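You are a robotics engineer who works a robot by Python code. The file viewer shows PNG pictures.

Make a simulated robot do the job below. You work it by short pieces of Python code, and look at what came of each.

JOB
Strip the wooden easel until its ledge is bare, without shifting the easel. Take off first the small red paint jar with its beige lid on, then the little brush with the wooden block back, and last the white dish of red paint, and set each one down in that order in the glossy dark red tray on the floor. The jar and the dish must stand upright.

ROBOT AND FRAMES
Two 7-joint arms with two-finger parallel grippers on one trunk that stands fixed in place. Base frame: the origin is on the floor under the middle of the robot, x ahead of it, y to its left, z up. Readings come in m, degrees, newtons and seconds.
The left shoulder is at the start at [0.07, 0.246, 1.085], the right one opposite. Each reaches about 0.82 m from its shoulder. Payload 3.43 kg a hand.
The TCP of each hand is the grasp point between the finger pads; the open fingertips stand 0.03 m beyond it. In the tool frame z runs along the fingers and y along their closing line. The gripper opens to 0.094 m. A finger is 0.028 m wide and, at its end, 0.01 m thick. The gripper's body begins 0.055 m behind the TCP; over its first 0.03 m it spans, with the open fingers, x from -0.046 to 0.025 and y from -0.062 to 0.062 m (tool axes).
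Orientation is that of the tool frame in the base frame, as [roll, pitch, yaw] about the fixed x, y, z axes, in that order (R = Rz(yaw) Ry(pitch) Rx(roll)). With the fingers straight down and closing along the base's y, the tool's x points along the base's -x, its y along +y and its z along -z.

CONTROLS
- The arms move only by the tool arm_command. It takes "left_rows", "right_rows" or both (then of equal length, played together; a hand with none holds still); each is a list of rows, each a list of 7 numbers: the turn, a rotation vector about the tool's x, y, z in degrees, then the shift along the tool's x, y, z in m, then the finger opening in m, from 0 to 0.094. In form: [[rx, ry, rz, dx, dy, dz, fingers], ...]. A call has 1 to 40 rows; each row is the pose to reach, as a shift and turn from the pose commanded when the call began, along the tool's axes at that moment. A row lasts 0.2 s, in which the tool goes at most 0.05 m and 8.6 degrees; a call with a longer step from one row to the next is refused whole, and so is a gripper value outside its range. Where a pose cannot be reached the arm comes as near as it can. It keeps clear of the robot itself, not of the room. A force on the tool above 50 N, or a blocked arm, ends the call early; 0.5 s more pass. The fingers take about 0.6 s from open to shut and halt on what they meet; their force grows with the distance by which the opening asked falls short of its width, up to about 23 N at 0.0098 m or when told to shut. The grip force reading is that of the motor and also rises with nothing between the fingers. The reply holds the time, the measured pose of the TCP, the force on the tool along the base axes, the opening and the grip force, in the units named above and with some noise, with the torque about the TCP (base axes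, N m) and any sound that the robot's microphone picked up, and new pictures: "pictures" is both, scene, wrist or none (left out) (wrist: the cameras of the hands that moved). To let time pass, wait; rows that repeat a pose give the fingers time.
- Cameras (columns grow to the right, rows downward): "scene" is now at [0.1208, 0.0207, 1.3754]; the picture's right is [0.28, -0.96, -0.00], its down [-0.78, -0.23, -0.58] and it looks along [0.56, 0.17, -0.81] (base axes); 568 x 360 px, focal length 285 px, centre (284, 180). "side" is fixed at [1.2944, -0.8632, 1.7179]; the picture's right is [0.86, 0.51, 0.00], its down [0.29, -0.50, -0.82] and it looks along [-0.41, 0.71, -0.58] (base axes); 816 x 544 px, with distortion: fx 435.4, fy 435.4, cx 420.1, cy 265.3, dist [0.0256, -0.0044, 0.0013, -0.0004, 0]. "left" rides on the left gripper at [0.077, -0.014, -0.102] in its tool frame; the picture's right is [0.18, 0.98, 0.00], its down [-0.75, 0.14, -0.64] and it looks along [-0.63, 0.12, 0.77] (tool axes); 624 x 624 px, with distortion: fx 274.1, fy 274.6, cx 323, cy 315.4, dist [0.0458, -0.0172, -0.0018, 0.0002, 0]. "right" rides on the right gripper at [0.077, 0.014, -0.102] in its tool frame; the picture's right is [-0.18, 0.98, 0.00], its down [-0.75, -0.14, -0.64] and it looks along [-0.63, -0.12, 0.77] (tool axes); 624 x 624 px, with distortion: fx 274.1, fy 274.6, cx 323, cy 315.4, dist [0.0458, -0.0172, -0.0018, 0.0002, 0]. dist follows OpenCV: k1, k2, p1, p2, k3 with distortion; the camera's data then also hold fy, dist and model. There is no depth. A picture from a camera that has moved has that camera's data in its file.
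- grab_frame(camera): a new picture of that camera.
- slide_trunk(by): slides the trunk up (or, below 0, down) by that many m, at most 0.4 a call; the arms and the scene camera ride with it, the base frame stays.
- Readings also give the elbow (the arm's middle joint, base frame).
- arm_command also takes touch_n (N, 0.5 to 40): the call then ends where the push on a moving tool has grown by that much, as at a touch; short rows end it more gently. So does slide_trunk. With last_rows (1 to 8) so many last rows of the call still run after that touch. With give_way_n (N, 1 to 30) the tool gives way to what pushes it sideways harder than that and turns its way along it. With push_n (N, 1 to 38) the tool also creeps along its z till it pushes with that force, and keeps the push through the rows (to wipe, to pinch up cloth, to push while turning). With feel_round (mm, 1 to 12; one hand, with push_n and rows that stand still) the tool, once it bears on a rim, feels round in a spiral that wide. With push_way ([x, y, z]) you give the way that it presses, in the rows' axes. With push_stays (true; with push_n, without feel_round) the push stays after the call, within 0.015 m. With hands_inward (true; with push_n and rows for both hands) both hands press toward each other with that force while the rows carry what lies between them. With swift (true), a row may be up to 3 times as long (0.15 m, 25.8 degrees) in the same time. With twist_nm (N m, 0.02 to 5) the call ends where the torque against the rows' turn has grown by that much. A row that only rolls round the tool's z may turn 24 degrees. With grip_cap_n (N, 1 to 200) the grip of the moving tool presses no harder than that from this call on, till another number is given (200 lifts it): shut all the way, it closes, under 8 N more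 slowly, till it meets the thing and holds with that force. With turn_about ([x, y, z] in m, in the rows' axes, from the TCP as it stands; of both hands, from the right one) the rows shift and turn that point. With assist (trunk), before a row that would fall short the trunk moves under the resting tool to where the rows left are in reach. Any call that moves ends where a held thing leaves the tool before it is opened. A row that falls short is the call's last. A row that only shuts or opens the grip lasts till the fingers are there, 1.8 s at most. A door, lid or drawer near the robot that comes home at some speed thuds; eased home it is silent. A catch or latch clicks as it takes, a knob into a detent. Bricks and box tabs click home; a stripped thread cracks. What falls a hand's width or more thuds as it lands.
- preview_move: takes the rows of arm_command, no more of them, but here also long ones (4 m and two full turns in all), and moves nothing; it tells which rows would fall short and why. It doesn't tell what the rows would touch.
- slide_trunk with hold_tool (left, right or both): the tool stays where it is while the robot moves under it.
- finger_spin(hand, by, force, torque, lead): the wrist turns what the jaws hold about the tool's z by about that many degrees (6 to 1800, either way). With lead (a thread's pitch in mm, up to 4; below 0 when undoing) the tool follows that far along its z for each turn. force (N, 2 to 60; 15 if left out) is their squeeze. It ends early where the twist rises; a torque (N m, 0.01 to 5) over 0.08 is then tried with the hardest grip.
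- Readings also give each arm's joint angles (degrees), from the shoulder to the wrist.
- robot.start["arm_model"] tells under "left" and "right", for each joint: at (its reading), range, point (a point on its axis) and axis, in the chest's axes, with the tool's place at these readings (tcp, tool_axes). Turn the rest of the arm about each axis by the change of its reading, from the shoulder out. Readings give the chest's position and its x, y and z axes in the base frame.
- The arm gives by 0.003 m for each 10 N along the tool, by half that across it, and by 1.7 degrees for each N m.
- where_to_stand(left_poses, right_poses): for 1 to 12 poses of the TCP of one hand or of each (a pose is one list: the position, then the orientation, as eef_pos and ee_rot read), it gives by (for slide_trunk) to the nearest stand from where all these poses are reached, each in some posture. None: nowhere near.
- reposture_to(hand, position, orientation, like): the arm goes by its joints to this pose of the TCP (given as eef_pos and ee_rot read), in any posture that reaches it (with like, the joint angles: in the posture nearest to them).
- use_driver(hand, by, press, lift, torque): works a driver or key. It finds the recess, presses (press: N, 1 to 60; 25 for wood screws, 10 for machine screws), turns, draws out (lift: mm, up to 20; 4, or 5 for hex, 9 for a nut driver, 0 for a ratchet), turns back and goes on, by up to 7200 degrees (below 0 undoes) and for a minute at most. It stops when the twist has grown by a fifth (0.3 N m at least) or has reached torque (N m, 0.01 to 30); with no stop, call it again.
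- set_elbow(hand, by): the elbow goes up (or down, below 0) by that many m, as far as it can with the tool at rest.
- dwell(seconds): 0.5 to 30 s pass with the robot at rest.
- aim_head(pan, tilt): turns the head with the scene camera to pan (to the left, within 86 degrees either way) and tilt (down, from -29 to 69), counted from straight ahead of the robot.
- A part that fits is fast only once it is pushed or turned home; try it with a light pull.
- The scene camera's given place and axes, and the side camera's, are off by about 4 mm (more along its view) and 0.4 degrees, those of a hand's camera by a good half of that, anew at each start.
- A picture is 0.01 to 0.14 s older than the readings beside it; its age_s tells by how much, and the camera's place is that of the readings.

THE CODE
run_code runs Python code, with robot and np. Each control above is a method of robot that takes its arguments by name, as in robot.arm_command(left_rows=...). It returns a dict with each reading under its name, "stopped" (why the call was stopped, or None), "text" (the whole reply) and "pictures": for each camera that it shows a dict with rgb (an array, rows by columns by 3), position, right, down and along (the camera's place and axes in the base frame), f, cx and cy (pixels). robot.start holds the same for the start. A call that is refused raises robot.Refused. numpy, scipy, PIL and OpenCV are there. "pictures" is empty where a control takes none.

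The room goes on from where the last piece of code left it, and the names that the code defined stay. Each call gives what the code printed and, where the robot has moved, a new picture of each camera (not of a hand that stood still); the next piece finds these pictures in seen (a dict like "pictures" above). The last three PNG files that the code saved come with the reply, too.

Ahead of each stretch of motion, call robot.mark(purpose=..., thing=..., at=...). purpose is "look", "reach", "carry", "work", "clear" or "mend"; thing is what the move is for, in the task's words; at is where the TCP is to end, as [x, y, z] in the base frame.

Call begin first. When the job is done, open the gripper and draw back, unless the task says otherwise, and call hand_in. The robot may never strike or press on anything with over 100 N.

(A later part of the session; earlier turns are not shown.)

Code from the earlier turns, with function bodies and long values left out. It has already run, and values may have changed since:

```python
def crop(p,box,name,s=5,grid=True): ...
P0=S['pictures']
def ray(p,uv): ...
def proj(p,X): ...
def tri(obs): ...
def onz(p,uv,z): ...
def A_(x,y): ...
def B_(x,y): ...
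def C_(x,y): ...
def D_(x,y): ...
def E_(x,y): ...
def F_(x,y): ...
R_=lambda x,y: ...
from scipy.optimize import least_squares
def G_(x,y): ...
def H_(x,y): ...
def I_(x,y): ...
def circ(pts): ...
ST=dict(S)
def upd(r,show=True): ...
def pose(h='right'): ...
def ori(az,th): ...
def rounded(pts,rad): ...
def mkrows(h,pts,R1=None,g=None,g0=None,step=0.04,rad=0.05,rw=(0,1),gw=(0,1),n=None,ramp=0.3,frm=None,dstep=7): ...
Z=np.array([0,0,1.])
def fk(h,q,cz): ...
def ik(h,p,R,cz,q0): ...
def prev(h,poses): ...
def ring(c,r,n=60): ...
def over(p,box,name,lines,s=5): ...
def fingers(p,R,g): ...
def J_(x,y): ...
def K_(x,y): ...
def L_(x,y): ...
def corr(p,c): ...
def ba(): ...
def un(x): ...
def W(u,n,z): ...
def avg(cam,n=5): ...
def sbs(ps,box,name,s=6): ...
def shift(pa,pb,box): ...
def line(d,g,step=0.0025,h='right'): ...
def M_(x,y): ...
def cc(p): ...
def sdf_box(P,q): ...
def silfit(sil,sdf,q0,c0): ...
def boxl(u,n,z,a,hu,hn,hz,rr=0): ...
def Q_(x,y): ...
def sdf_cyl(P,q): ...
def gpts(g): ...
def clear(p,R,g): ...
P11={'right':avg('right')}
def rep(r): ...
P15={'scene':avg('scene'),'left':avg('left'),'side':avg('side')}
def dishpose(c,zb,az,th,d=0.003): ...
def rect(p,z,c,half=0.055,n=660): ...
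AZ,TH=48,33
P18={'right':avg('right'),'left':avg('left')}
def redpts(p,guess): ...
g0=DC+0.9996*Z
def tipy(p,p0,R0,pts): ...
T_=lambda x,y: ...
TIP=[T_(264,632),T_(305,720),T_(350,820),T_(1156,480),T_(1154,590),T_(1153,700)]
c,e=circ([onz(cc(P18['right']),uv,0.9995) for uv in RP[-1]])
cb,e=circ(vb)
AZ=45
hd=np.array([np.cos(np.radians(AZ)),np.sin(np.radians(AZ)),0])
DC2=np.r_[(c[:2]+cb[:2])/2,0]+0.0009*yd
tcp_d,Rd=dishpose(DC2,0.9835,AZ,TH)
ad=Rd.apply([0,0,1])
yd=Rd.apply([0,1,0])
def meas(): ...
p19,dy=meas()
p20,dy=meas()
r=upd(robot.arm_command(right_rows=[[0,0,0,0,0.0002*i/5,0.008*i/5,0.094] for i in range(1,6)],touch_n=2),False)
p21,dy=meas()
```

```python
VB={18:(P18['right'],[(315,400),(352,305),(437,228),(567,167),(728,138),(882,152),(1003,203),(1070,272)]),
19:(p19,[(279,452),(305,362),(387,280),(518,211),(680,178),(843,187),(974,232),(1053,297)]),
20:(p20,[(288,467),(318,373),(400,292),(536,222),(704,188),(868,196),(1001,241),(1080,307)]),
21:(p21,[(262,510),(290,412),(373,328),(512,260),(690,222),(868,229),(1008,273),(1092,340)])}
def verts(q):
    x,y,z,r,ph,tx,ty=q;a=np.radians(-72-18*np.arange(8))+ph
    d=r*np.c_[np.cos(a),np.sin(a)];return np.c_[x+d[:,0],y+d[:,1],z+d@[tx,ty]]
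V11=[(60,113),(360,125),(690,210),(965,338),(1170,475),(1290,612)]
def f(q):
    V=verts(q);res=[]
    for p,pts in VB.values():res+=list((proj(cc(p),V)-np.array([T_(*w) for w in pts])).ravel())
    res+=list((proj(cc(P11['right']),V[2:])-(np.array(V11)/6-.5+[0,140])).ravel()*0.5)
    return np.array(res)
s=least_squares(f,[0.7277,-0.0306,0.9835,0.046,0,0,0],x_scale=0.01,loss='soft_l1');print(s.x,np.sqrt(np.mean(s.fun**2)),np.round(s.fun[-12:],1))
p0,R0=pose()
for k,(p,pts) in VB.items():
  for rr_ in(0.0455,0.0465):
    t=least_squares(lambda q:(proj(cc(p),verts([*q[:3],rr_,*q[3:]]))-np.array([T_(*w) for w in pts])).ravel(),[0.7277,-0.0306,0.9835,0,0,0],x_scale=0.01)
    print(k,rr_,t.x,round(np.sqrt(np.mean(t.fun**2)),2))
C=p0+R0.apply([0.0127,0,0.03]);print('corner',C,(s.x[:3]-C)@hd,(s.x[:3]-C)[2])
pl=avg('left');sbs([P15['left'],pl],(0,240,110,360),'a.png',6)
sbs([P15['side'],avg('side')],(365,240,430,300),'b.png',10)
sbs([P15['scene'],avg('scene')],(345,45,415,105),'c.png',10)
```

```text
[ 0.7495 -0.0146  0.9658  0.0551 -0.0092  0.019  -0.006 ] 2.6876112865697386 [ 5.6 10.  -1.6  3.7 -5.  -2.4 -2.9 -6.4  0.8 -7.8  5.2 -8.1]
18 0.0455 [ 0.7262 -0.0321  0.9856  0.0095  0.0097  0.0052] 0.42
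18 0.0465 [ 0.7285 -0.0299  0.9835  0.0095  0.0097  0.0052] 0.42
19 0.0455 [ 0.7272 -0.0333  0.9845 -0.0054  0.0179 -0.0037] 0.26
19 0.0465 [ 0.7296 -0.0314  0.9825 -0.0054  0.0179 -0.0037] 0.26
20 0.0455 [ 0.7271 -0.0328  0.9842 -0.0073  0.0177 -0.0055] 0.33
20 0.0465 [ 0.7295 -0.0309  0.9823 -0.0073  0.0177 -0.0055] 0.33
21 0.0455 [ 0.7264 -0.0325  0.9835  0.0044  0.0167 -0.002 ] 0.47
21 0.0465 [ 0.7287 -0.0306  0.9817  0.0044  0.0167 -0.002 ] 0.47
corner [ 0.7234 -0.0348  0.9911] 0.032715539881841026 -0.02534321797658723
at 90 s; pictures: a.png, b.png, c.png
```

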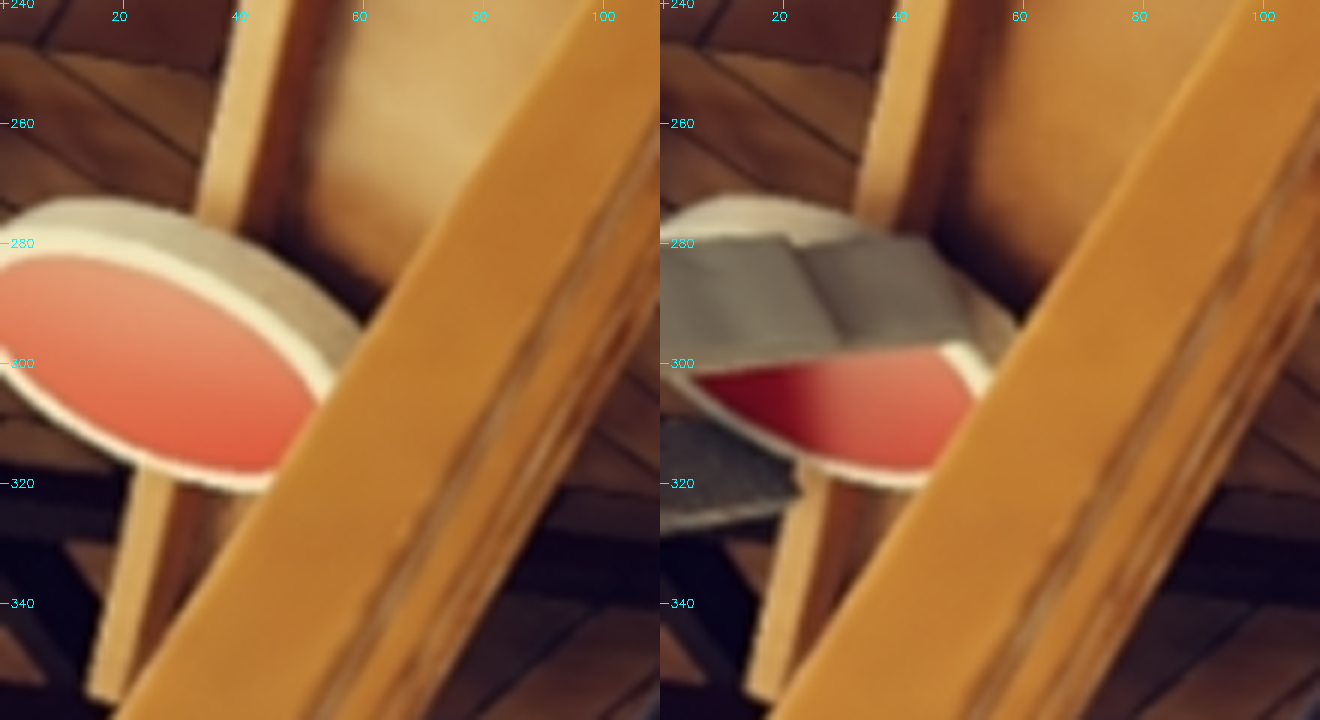

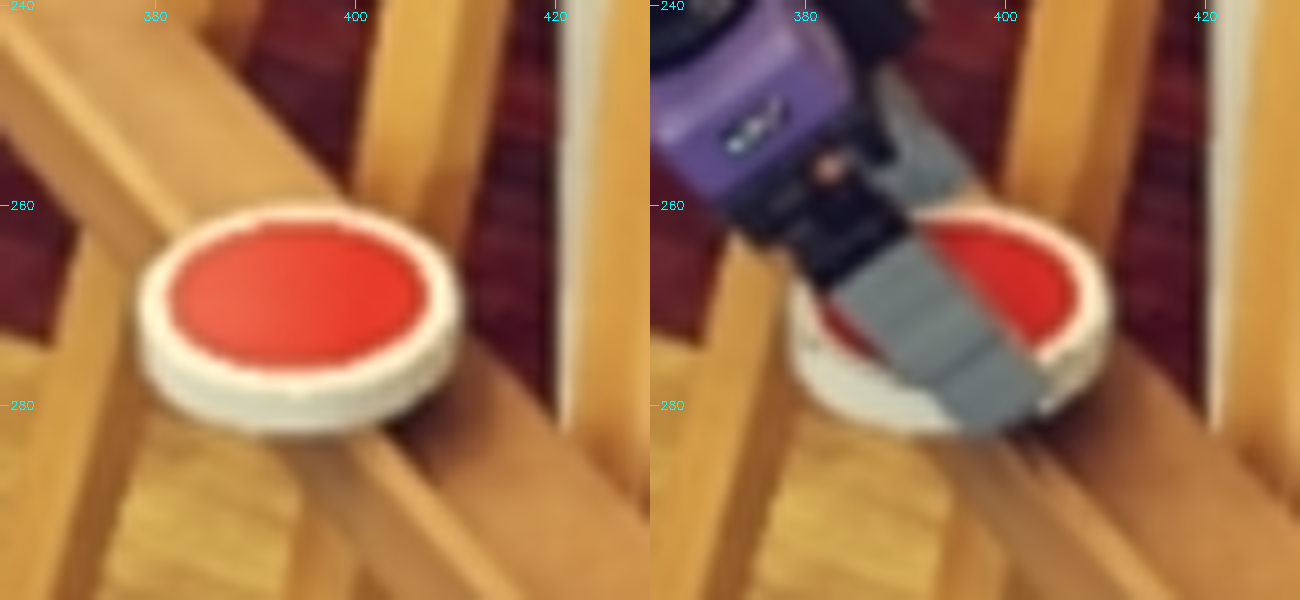

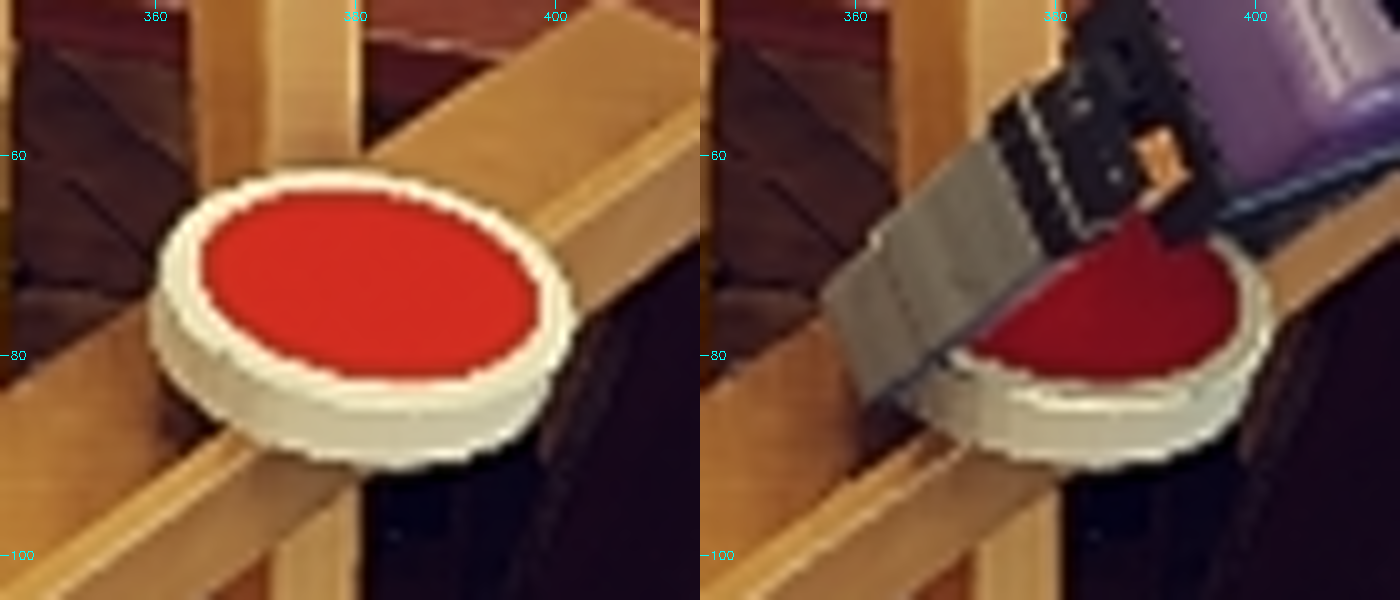

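```python
robot.mark(purpose='reach',thing='white dish of red paint',at=[float(v) for v in pose()[0]-0.0078*Z+0.003*hd])
r=upd(robot.arm_command(right_rows=line(-0.0078*Z+0.003*hd,0.094,step=0.0018),touch_n=2),False);print(r['stopped'])
p22,dy=meas()
if r['stopped'] is None and abs(dy)<0.0015:
    r=upd(robot.arm_command(right_rows=[[0,0,0,0,0,0,g] for g in(0.0905,0.087,0.083,0.0)]))
    p23,dy=meas()
    sbs([p22,p23],(200,160,450,340),'a.png',3)
```

```text
None
paint in tool [0.0048 0.0004 0.0154] r 0.03654516233499423 0.0014363621370113988 tips 0.00047828974830127605 offset -4.755841710628051e-05 [0.7212, -0.0373, 1.015] [-179.9, 33.0, -134.8]
stopped: None
  clock 92.1
  right_eef_pos [0.7214, -0.0371, 1.015]
  right_ee_rot [-179.8, 33.0, -134.7]
  right_wrist_force [-0.3, -0.1, 0.5]
  right_moment [-0.02, 0.01, 0.03]
  right_finger_gap 0.0897
  right_grasp_force 22.7
  right_joint angles [88.6, 8.6, 115.1, 44.6, 51.8, 87.9, 142.0]
  right_elbow [0.3612, -0.2619, 1.0915]
  left_eef_pos [0.439, 0.4103, 1.2616]
  left_elbow [0.1383, 0.4235, 1.3035]
  chest position [0.0, 0.0014, 1.0858]
  * left_mean force [-0.16, -0.05, -0.14]
  * right_mean force [-0.2, 0.05, -0.04]
  * right joints allow a turn about the tool's z of [30.0, -320.0]
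paint in tool [0.0041 0.0002 0.0158] r 0.03693070577912702 0.0011491505097630944 tips 0.0005665242087971879 offset -0.00036170434991145714 [0.7214, -0.0371, 1.015] [-179.8, 33.0, -134.7]
at 92 s; pictures: scene, right, side, a.png
```

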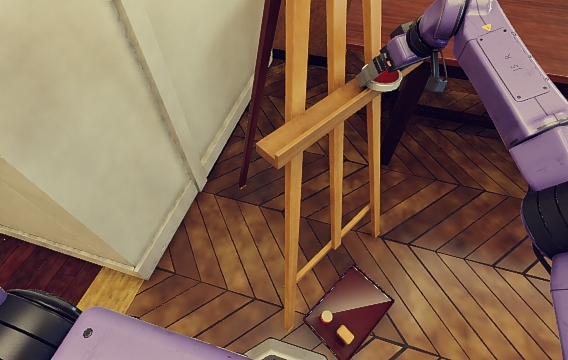

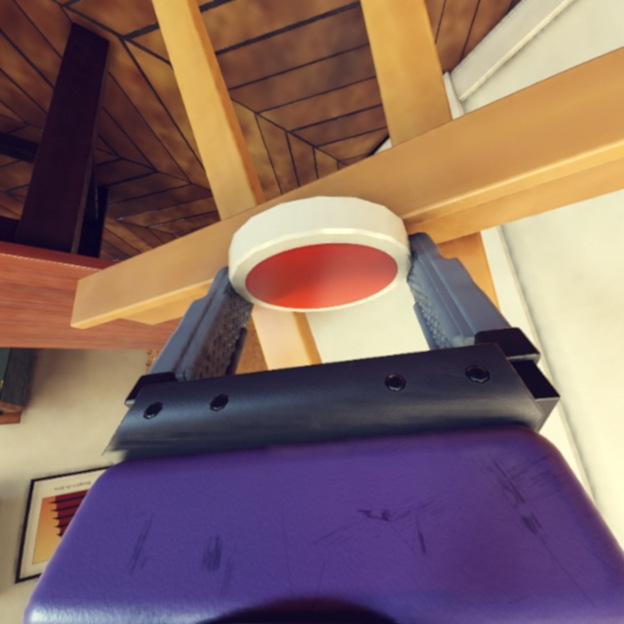

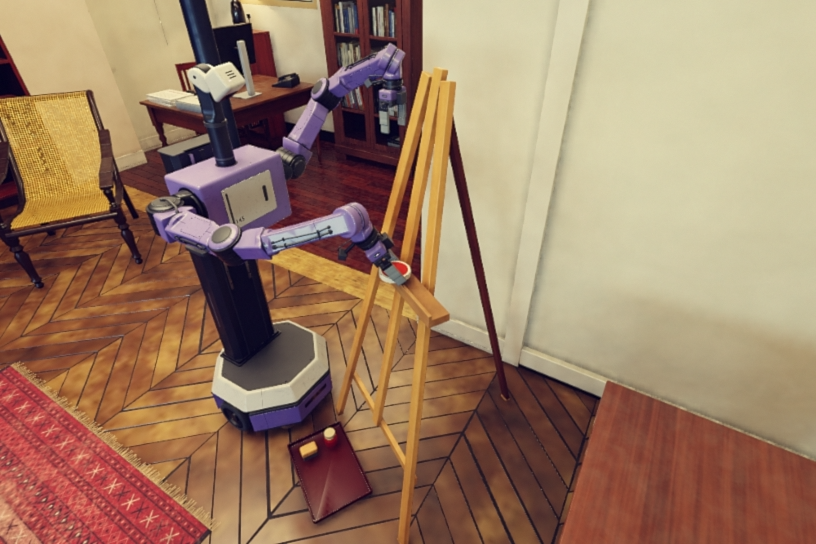

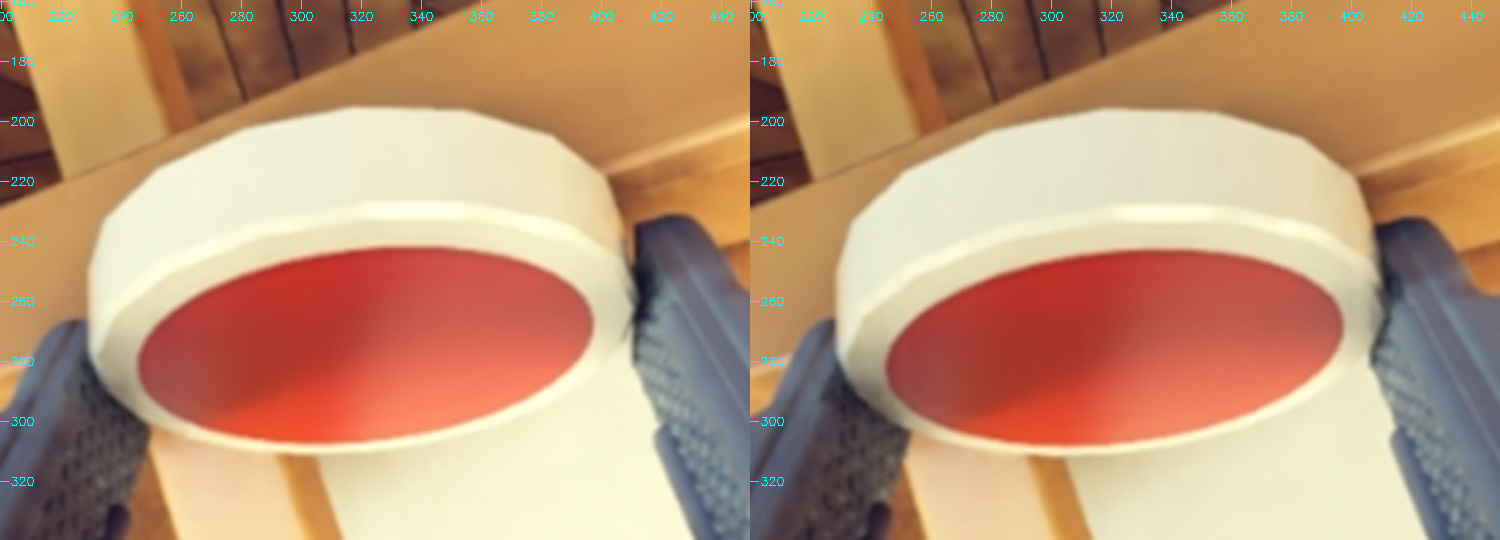

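```python
p23p,R23=pose();offd=p23p-np.array([0.7275,-0.0316,0.9828])
pdp=W(0.205,0.262,0.001)+offd
robot.mark(purpose='carry',thing='white dish of red paint',at=[float(v) for v in pdp])
rows=line(0.007*Z,0.0,step=0.0025);rows+=[rows[-1]]*2
r=upd(robot.arm_command(right_rows=rows,touch_n=6),False);print(r['stopped'],r.get('right_mean force'),r['right_finger_gap'],r['right_eef_pos'])
p24=avg('right');print(shift(p23,p24,(250,215,395,300)),shift(p23,p24,(280,295,350,309)))
sbs([p23,p24],(200,160,450,340),'a.png',3)
p0,R0=pose()
rows=mkrows('right',[p0+0.035*Z-0.012*hd,np.r_[pdp[:2],p0[2]+0.025],pdp+0.48*Z],R23,0.0,step=0.034,rad=[0.025,0.14],ramp=0.3)
print(len(rows),robot.preview_move(right_rows=rows)['text'],pdp)
for w in rows[:18:2]:print(un(p0+R0.apply(w[3:6])-offd))
```

```text
None [-0.09, -0.15, -2.84] 0.0896 [0.7223, -0.037, 1.0216]
(0.998, array([0.1205, 0.0309], dtype=float32)) (0.98, array([ 0.8828, -0.1668], dtype=float32))
34 every row is in reach [ 0.4851 -0.206   0.0332]
[ 0.3268 -0.0025  0.9897]
[ 0.3263 -0.0004  0.996 ]
[0.3228 0.0097 1.0156]
[0.3061 0.0465 1.0229]
[0.2811 0.0998 1.0208]
[0.253  0.1596 1.017 ]
[0.2267 0.2157 0.9942]
[0.2097 0.252  0.9423]
[0.205  0.2619 0.8769]
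at 94 s; pictures: scene, right, side, a.png
```

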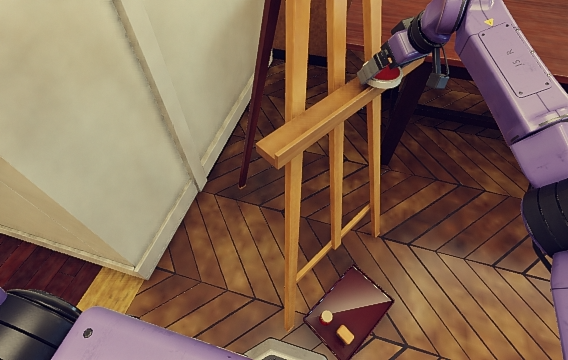

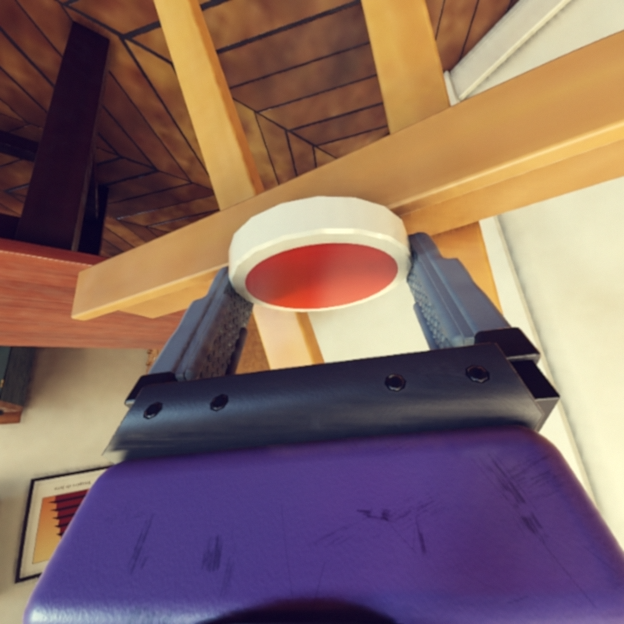

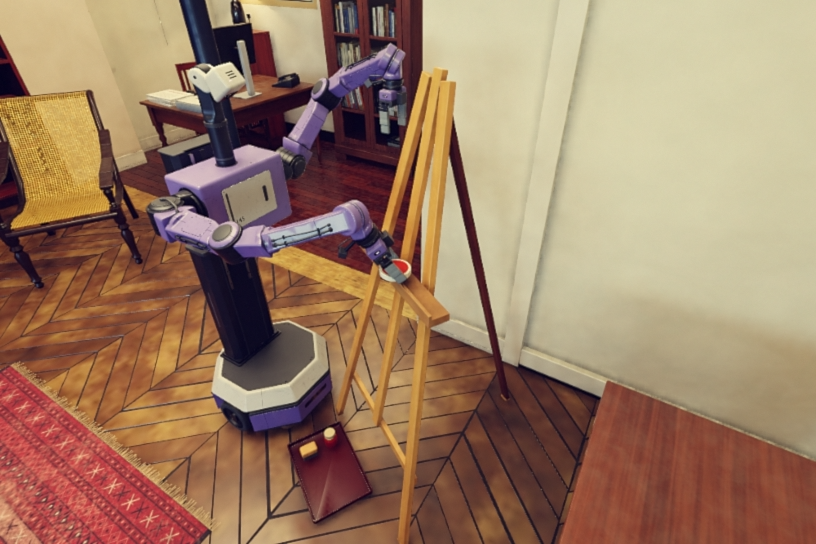

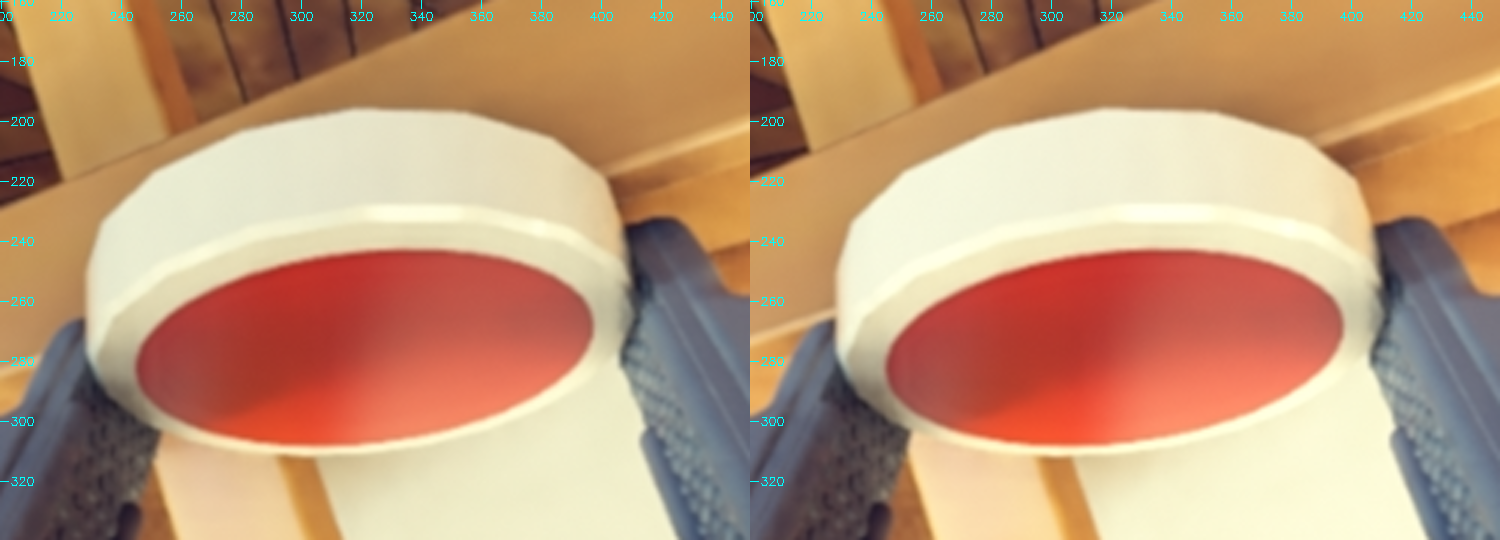

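```python
robot.mark(purpose='carry',thing='white dish of red paint',at=[float(v) for v in pdp])
r=upd(robot.arm_command(right_rows=rows))
p25=avg('right',2);c_,s_=shift(p23,p25,(250,215,395,300));print(c_,s_)
crop(avg('scene'),(240,20,440,180),'a.png',4)
if r['stopped'] is None and abs(s_[1])<1.5 and r['right_finger_gap']>0.088:
    r=upd(robot.slide_trunk(by=-0.4))
```

```text
stopped: None
  clock 100.7
  right_eef_pos [0.4831, -0.2055, 0.5136]
  right_ee_rot [-179.9, 33.0, -134.7]
  right_wrist_force [0.0, 0.5, -2.9]
  right_moment [0.0, 0.01, 0.01]
  right_finger_gap 0.0897
  right_grasp_force 23.1
  right_joint angles [25.8, 41.1, 111.7, 73.6, 54.5, 27.1, 154.0]
  right_elbow [0.1818, -0.4164, 0.8761]
  left_eef_pos [0.4395, 0.4101, 1.2615]
  left_elbow [0.1386, 0.4214, 1.304]
  chest position [-0.0005, 0.0013, 1.0852]
  * right joints allow a turn about the tool's z of [40.0, -360.0]
0.905 [-2.7444 -0.4394]
stopped: None
  clock 106.0
  right_eef_pos [0.4835, -0.2044, 0.114]
  right_ee_rot [-179.9, 33.0, -134.8]
  right_wrist_force [0.4, -0.2, -3.2]
  right_moment [-0.02, -0.01, -0.03]
  right_finger_gap 0.0897
  right_grasp_force 22.7
  right_joint angles [25.8, 41.1, 111.8, 73.6, 54.5, 27.2, 154.0]
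  right_elbow [0.1835, -0.4172, 0.4776]
  left_eef_pos [0.4409, 0.4103, 0.8625]
  left_elbow [0.1374, 0.4222, 0.9069]
  chest position [0.0009, 0.0011, 0.6857]
at 106 s; pictures: scene, right, left, side, a.png
```

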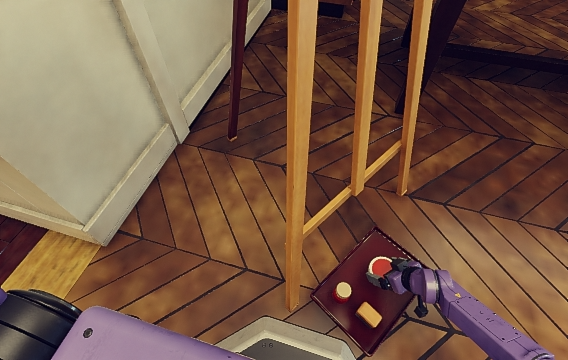

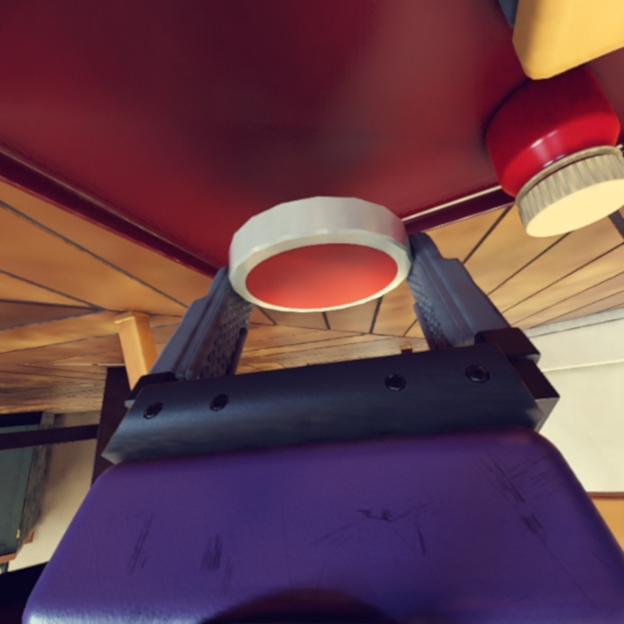

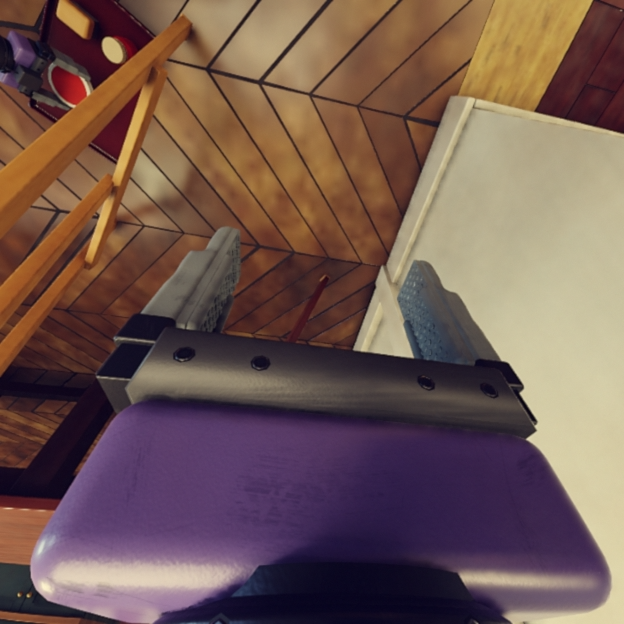

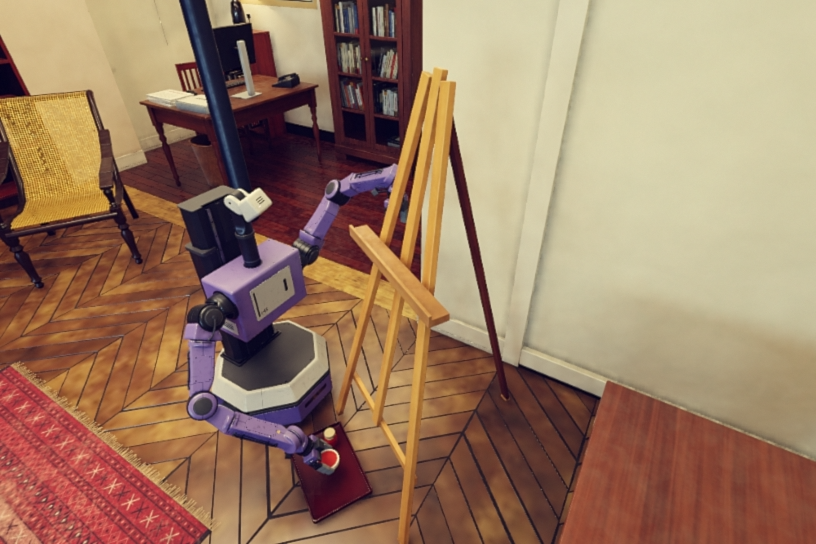

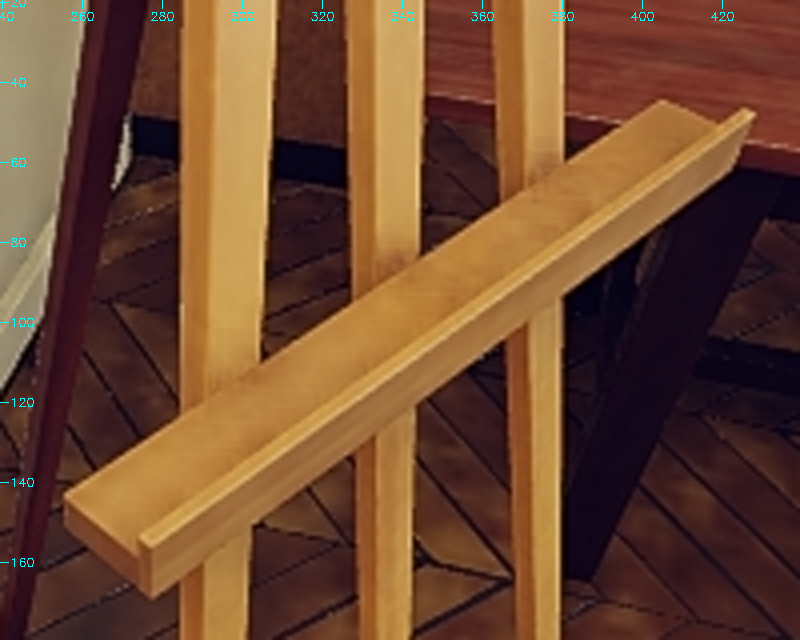

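```python
robot.mark(purpose='carry',thing='white dish of red paint',at=[float(v) for v in pdp])
r=upd(robot.arm_command(right_rows=mkrows('right',[pdp+0.011*Z],R23,0.0,step=0.018)),False);print(r['stopped'],r['right_eef_pos'])
if r['stopped'] is None:
    r=upd(robot.arm_command(right_rows=line([0,0,-0.018],0.0,step=0.0018),touch_n=3.5))
p26=avg('right');crop(p26,(180,140,470,350),'a.png',4)
```

```text
None [0.4844, -0.2077, 0.0434]
stopped: stopped in row 6 (right hand): the force on the tool changed by as much as was asked; the commanded pose now lies on the row's line, as far along as the tool got
  clock 109.4
  right_eef_pos [0.4849, -0.206, 0.0376]
  right_ee_rot [-179.9, 33.0, -134.8]
  right_wrist_force [0.1, 0.1, -3.0]
  right_moment [0.0, 0.02, -0.04]
  right_finger_gap 0.0896
  right_grasp_force 23.0
  right_joint angles [25.3, 26.3, 113.5, 46.5, 84.1, 20.9, 119.5]
  right_elbow [0.1977, -0.349, 0.4469]
  left_eef_pos [0.4392, 0.4097, 0.8616]
  left_elbow [0.1387, 0.4267, 0.906]
  chest position [0.0008, 0.0011, 0.6857]
  * right joints allow a turn about the tool's z of [50.0, -290.0]
  * stopped in row 6 (right hand) the force on the tool changed by as much as was asked; the commanded pose now lies on the row's line, as far along as the tool got
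at 109 s; pictures: scene, right, side, a.png
```

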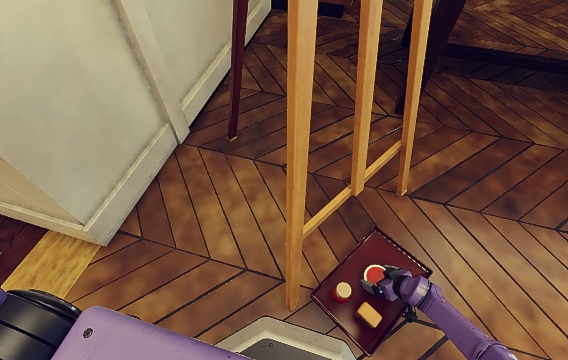

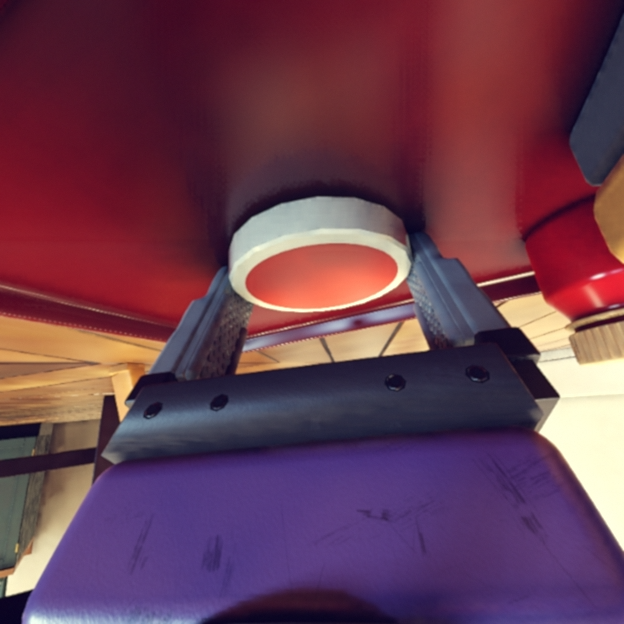

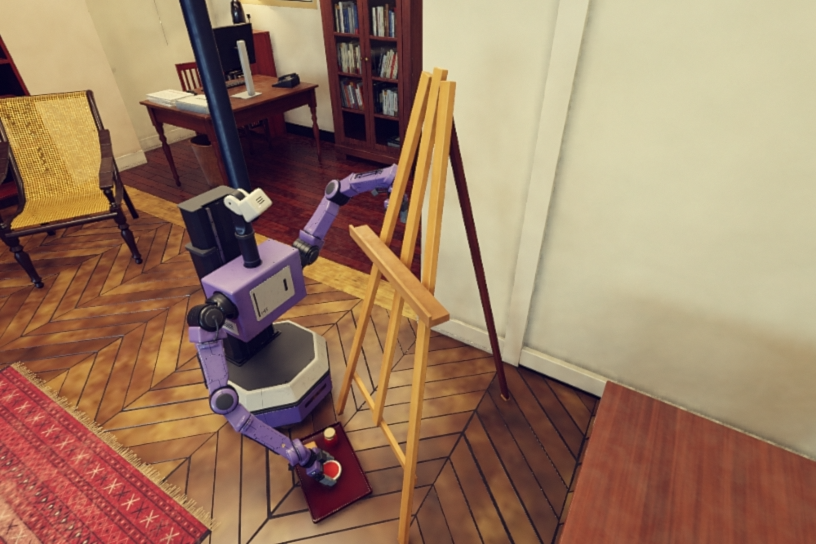

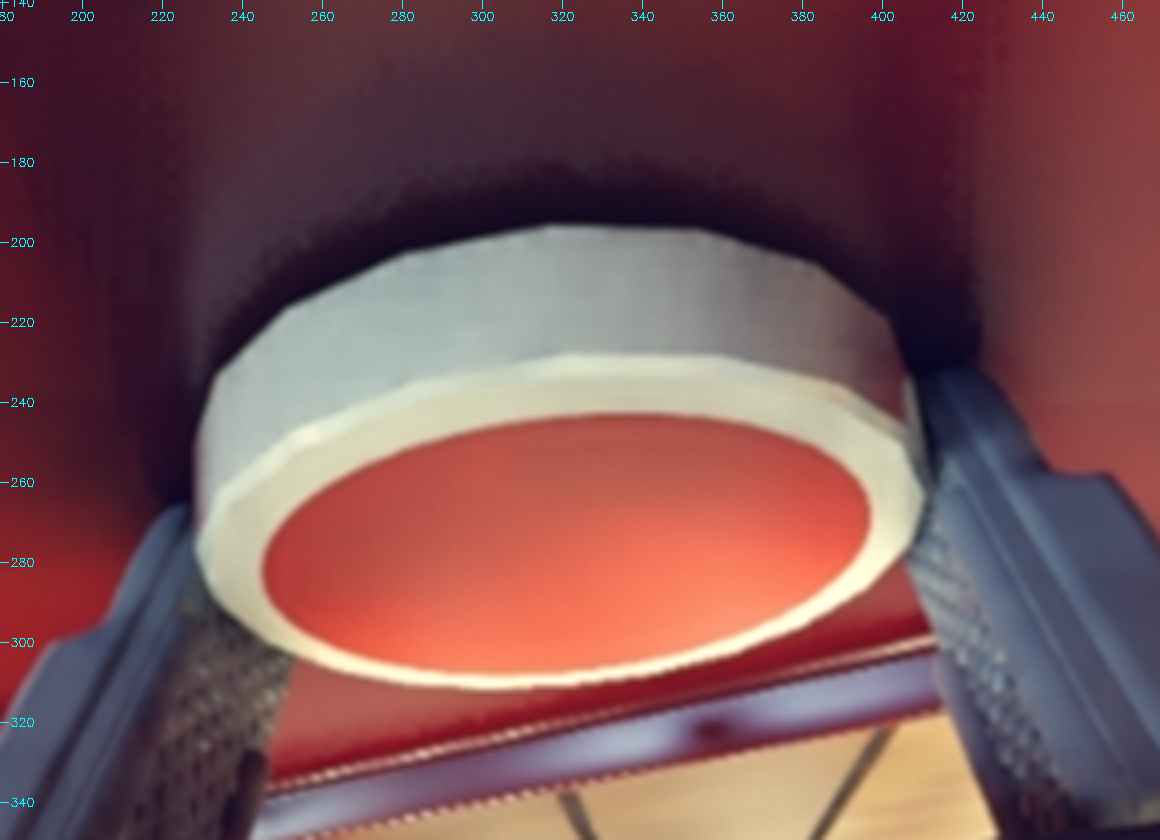

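```python
robot.mark(purpose='carry',thing='white dish of red paint',at=[float(v) for v in pose()[0]-0.001*Z])
rows=line([0,0,-0.0012],0.0);rows+=[rows[-1]]*2
r=upd(robot.arm_command(right_rows=rows),False);print(r['stopped'],r.get('right_mean force'),r['right_wrist_force'],r['right_moment'],r['right_eef_pos'])
if max(r['right_mean force'][2],r['right_wrist_force'][2])>-1.0:
    robot.mark(purpose='clear',thing='white dish of red paint',at=[float(v) for v in pose()[0]+0.22*Z-0.04*hd])
    r=upd(robot.arm_command(right_rows=[[0,0,0,0,0,0,0.094]]))
p27=avg('right');sbs([p26,p27],(200,160,450,340),'a.png',3)
```

```text
None [0.36, 1.07, -0.98] [-0.1, 0.8, -1.4] [0.05, 0.06, 0.03] [0.4852, -0.2062, 0.0376]
stopped: None
  clock 110.6
  right_eef_pos [0.4858, -0.2084, 0.0375]
  right_ee_rot [-179.9, 33.1, -134.8]
  right_wrist_force [-0.4, 0.8, 3.6]
  right_moment [0.01, -0.03, -0.04]
  right_finger_gap 0.0939
  right_grasp_force 0.1
  right_joint angles [25.1, 26.0, 114.2, 45.8, 85.5, 21.2, 117.4]
  right_elbow [0.196, -0.349, 0.4448]
  left_eef_pos [0.4388, 0.4098, 0.8618]
  left_elbow [0.1387, 0.4267, 0.906]
  chest position [0.0005, 0.0012, 0.6859]
  * left_mean force [0.14, -0.42, 0.22]
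  * right_mean force [-0.42, 0.64, 1.41]
  * right joints allow a turn about the tool's z of [50.0, -290.0]
at 111 s; pictures: scene, right, side, a.png
```

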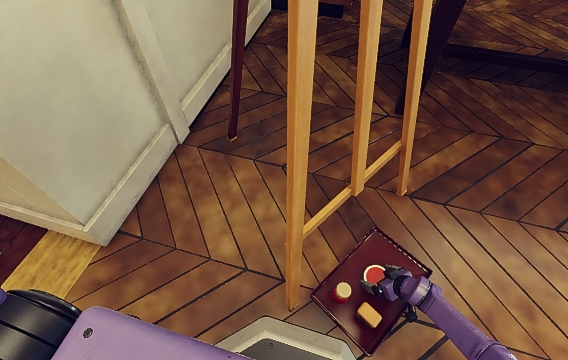

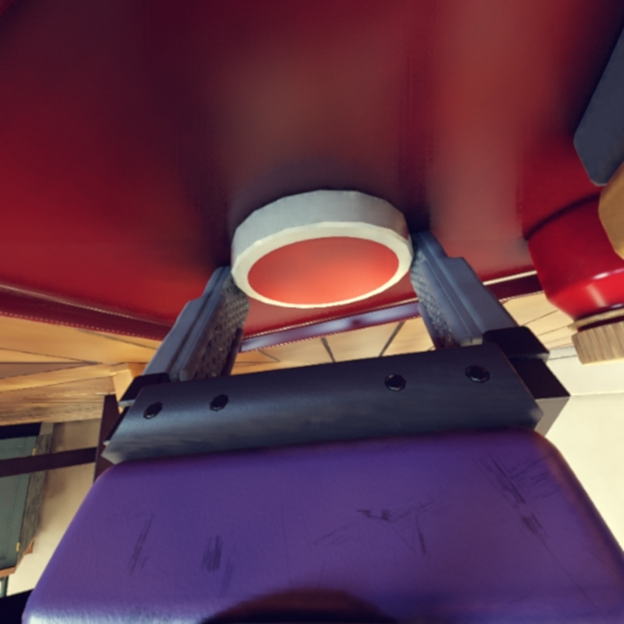

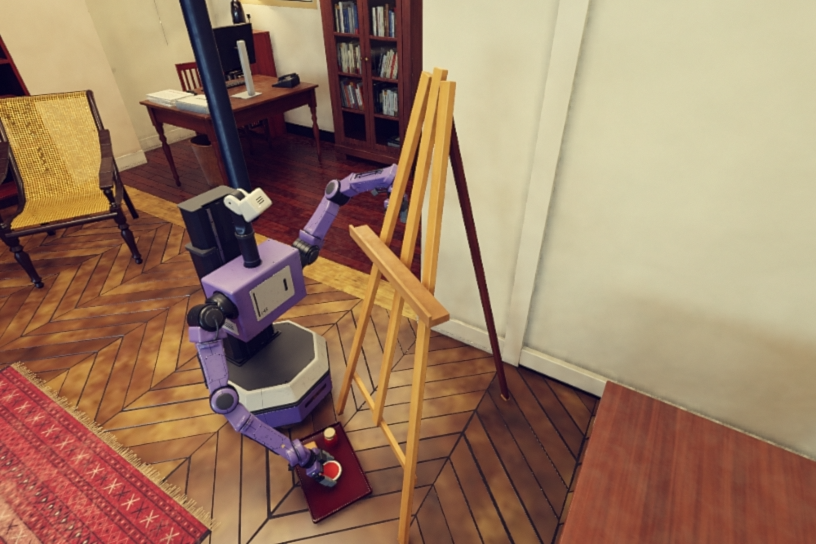

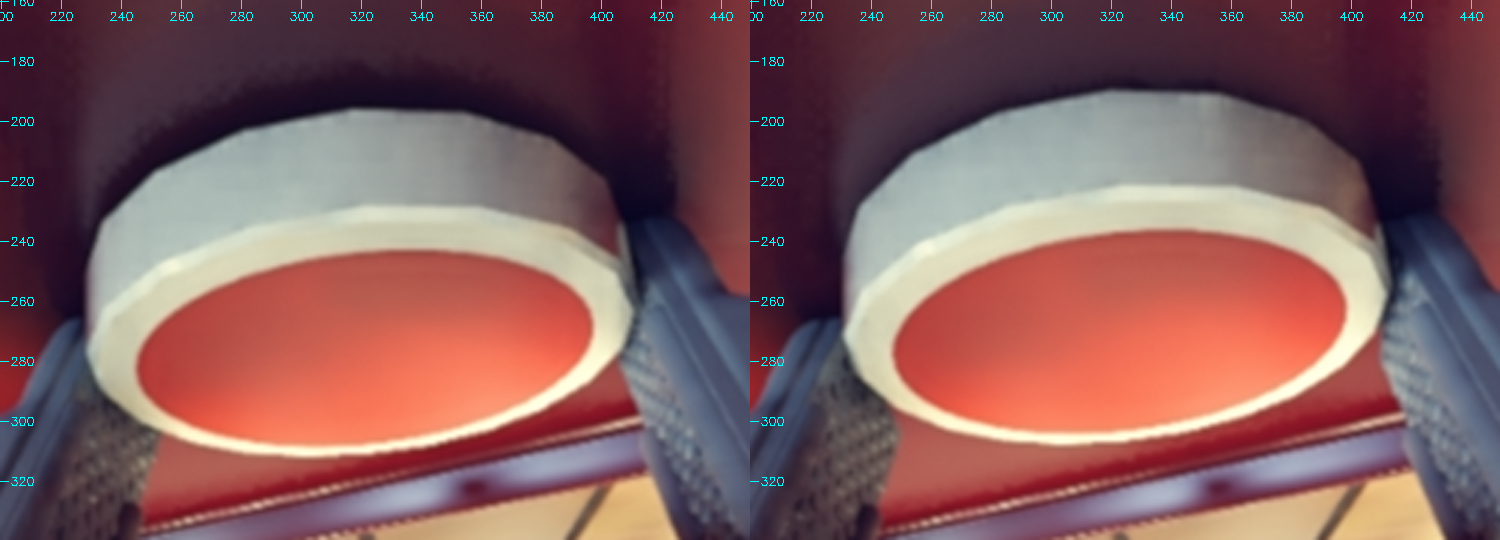

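```python
p0,R0=pose();end=p0+0.24*Z-0.07*hd
robot.mark(purpose='clear',thing='white dish of red paint',at=[float(v) for v in end])
rows=mkrows('right',[p0+0.008*Z-0.003*hd+0.0007*yd,p0+0.045*Z-0.017*hd+0.0007*yd,end],None,0.094,step=0.028,rad=[0.004,0.015],ramp=0.5)
r=upd(robot.arm_command(right_rows=rows))
sc=avg('scene');sd=avg('side')
crop(sc,(290,210,450,360),'a.png',6)
sbs([P0['side'],sd],(270,190,470,544),'b.png',3)
print('easel',shift(P0['side'],sd,(415,62,460,140)),shift(P0['side'],sd,(412,295,455,330)),shift(P0['side'],sd,(385,430,425,540)),'tray',shift(P0['side'],sd,(300,490,380,530)))
```

```text
stopped: None
  clock 114.5
  right_eef_pos [0.4356, -0.2559, 0.276]
  right_ee_rot [-179.8, 33.0, -134.9]
  right_wrist_force [-0.1, 1.1, 0.7]
  right_moment [0.02, -0.01, 0.0]
  right_finger_gap 0.094
  right_grasp_force 0.0
  right_joint angles [26.6, 72.9, 115.2, 113.5, 50.1, 36.7, 168.5]
  right_elbow [0.1305, -0.5153, 0.5922]
  left_eef_pos [0.439, 0.4096, 0.8618]
  left_elbow [0.1387, 0.4267, 0.906]
  chest position [0.0007, 0.0011, 0.6858]
  * right joints allow a turn about the tool's z of [10.0, -360.0]
easel (0.994, array([-0.0526,  0.0368], dtype=float32)) (0.996, array([ 0.0553, -0.0314], dtype=float32)) (0.997, array([-0.0894, -0.0052], dtype=float32)) tray (0.81, array([-1.5144, -0.1172], dtype=float32))
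at 115 s; pictures: scene, right, side, a.png, b.png
```

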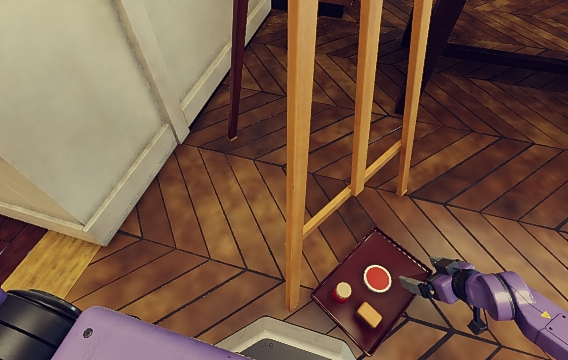

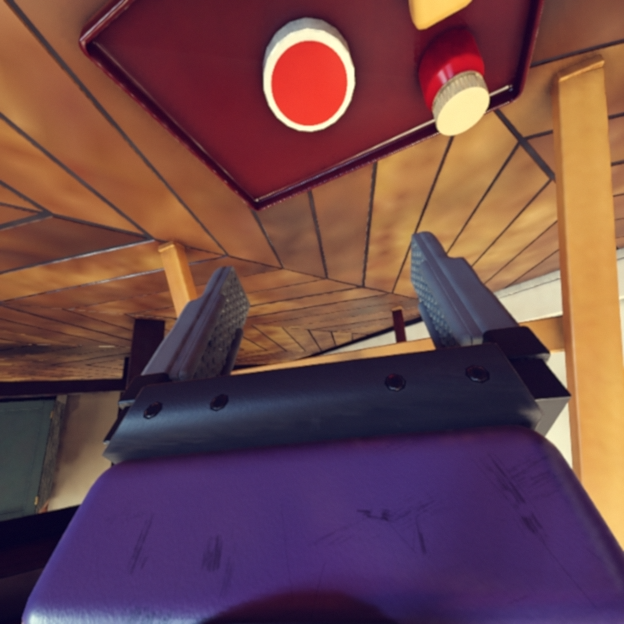

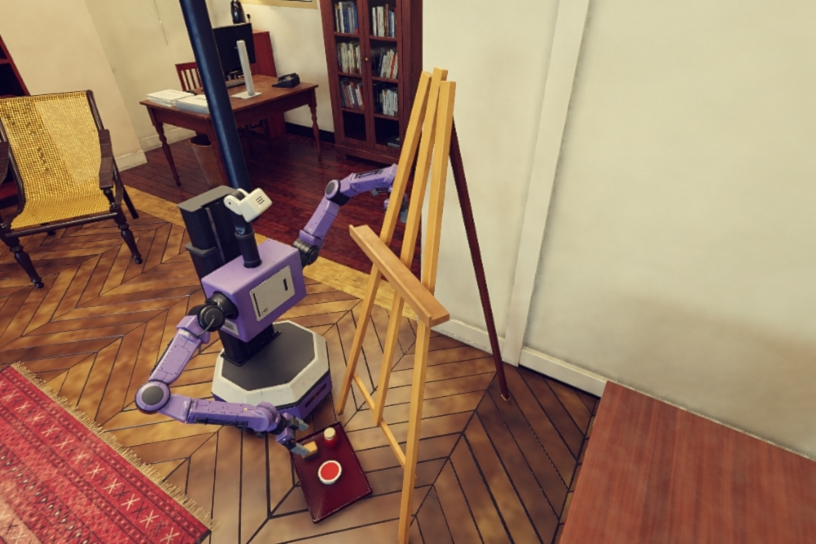

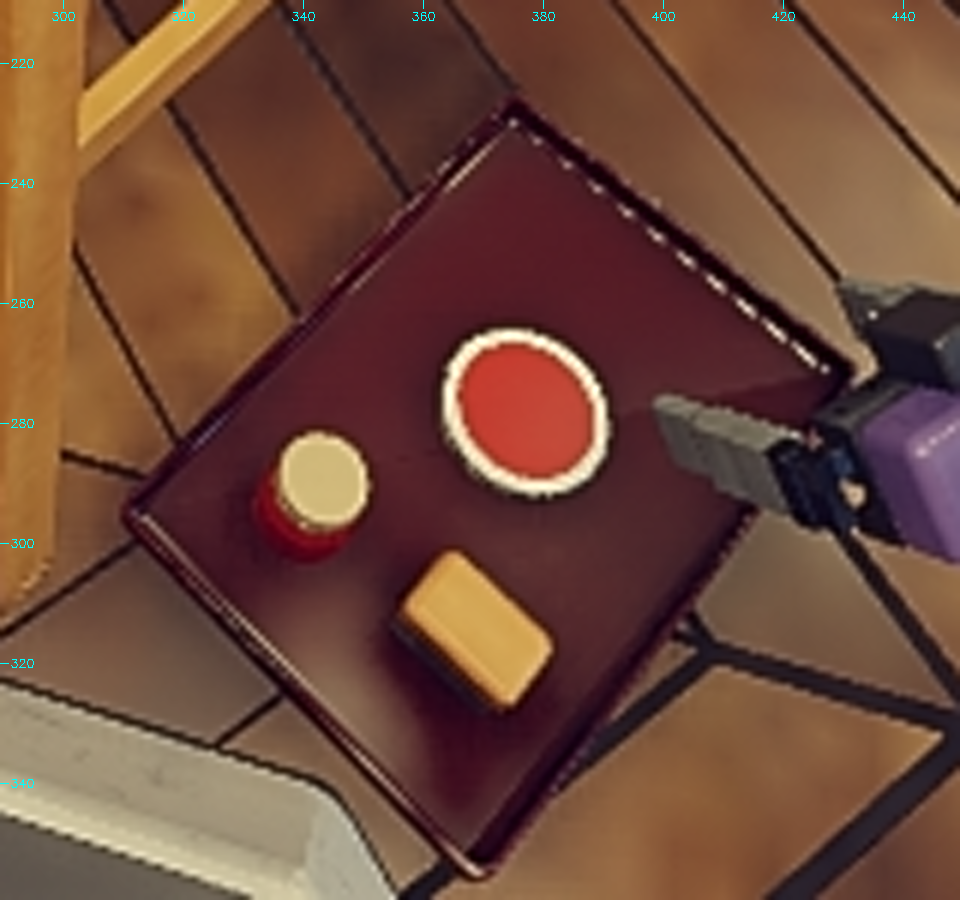

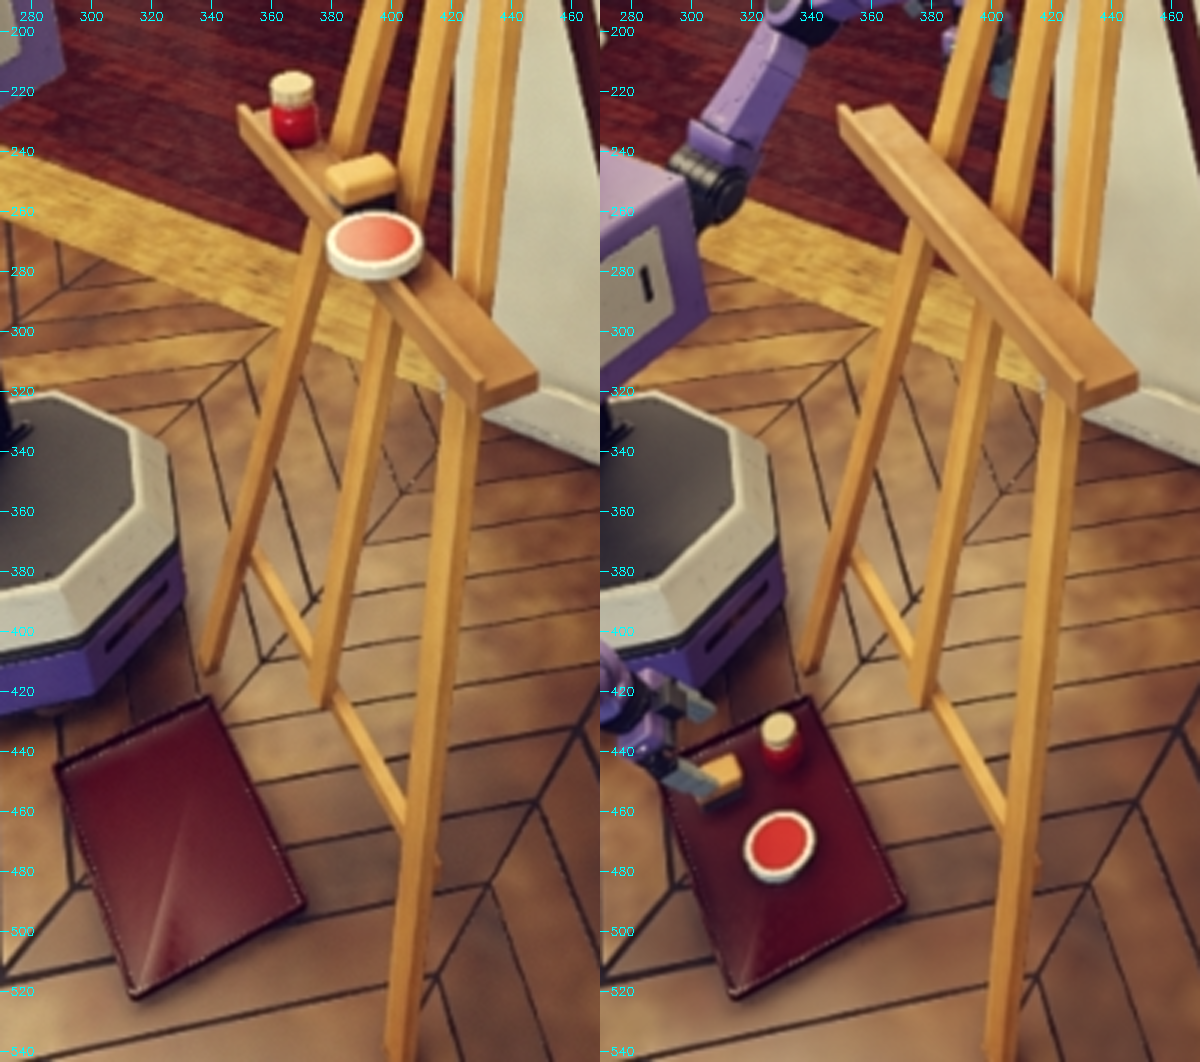

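Request:
hand_in()

```text
Handed in.
```

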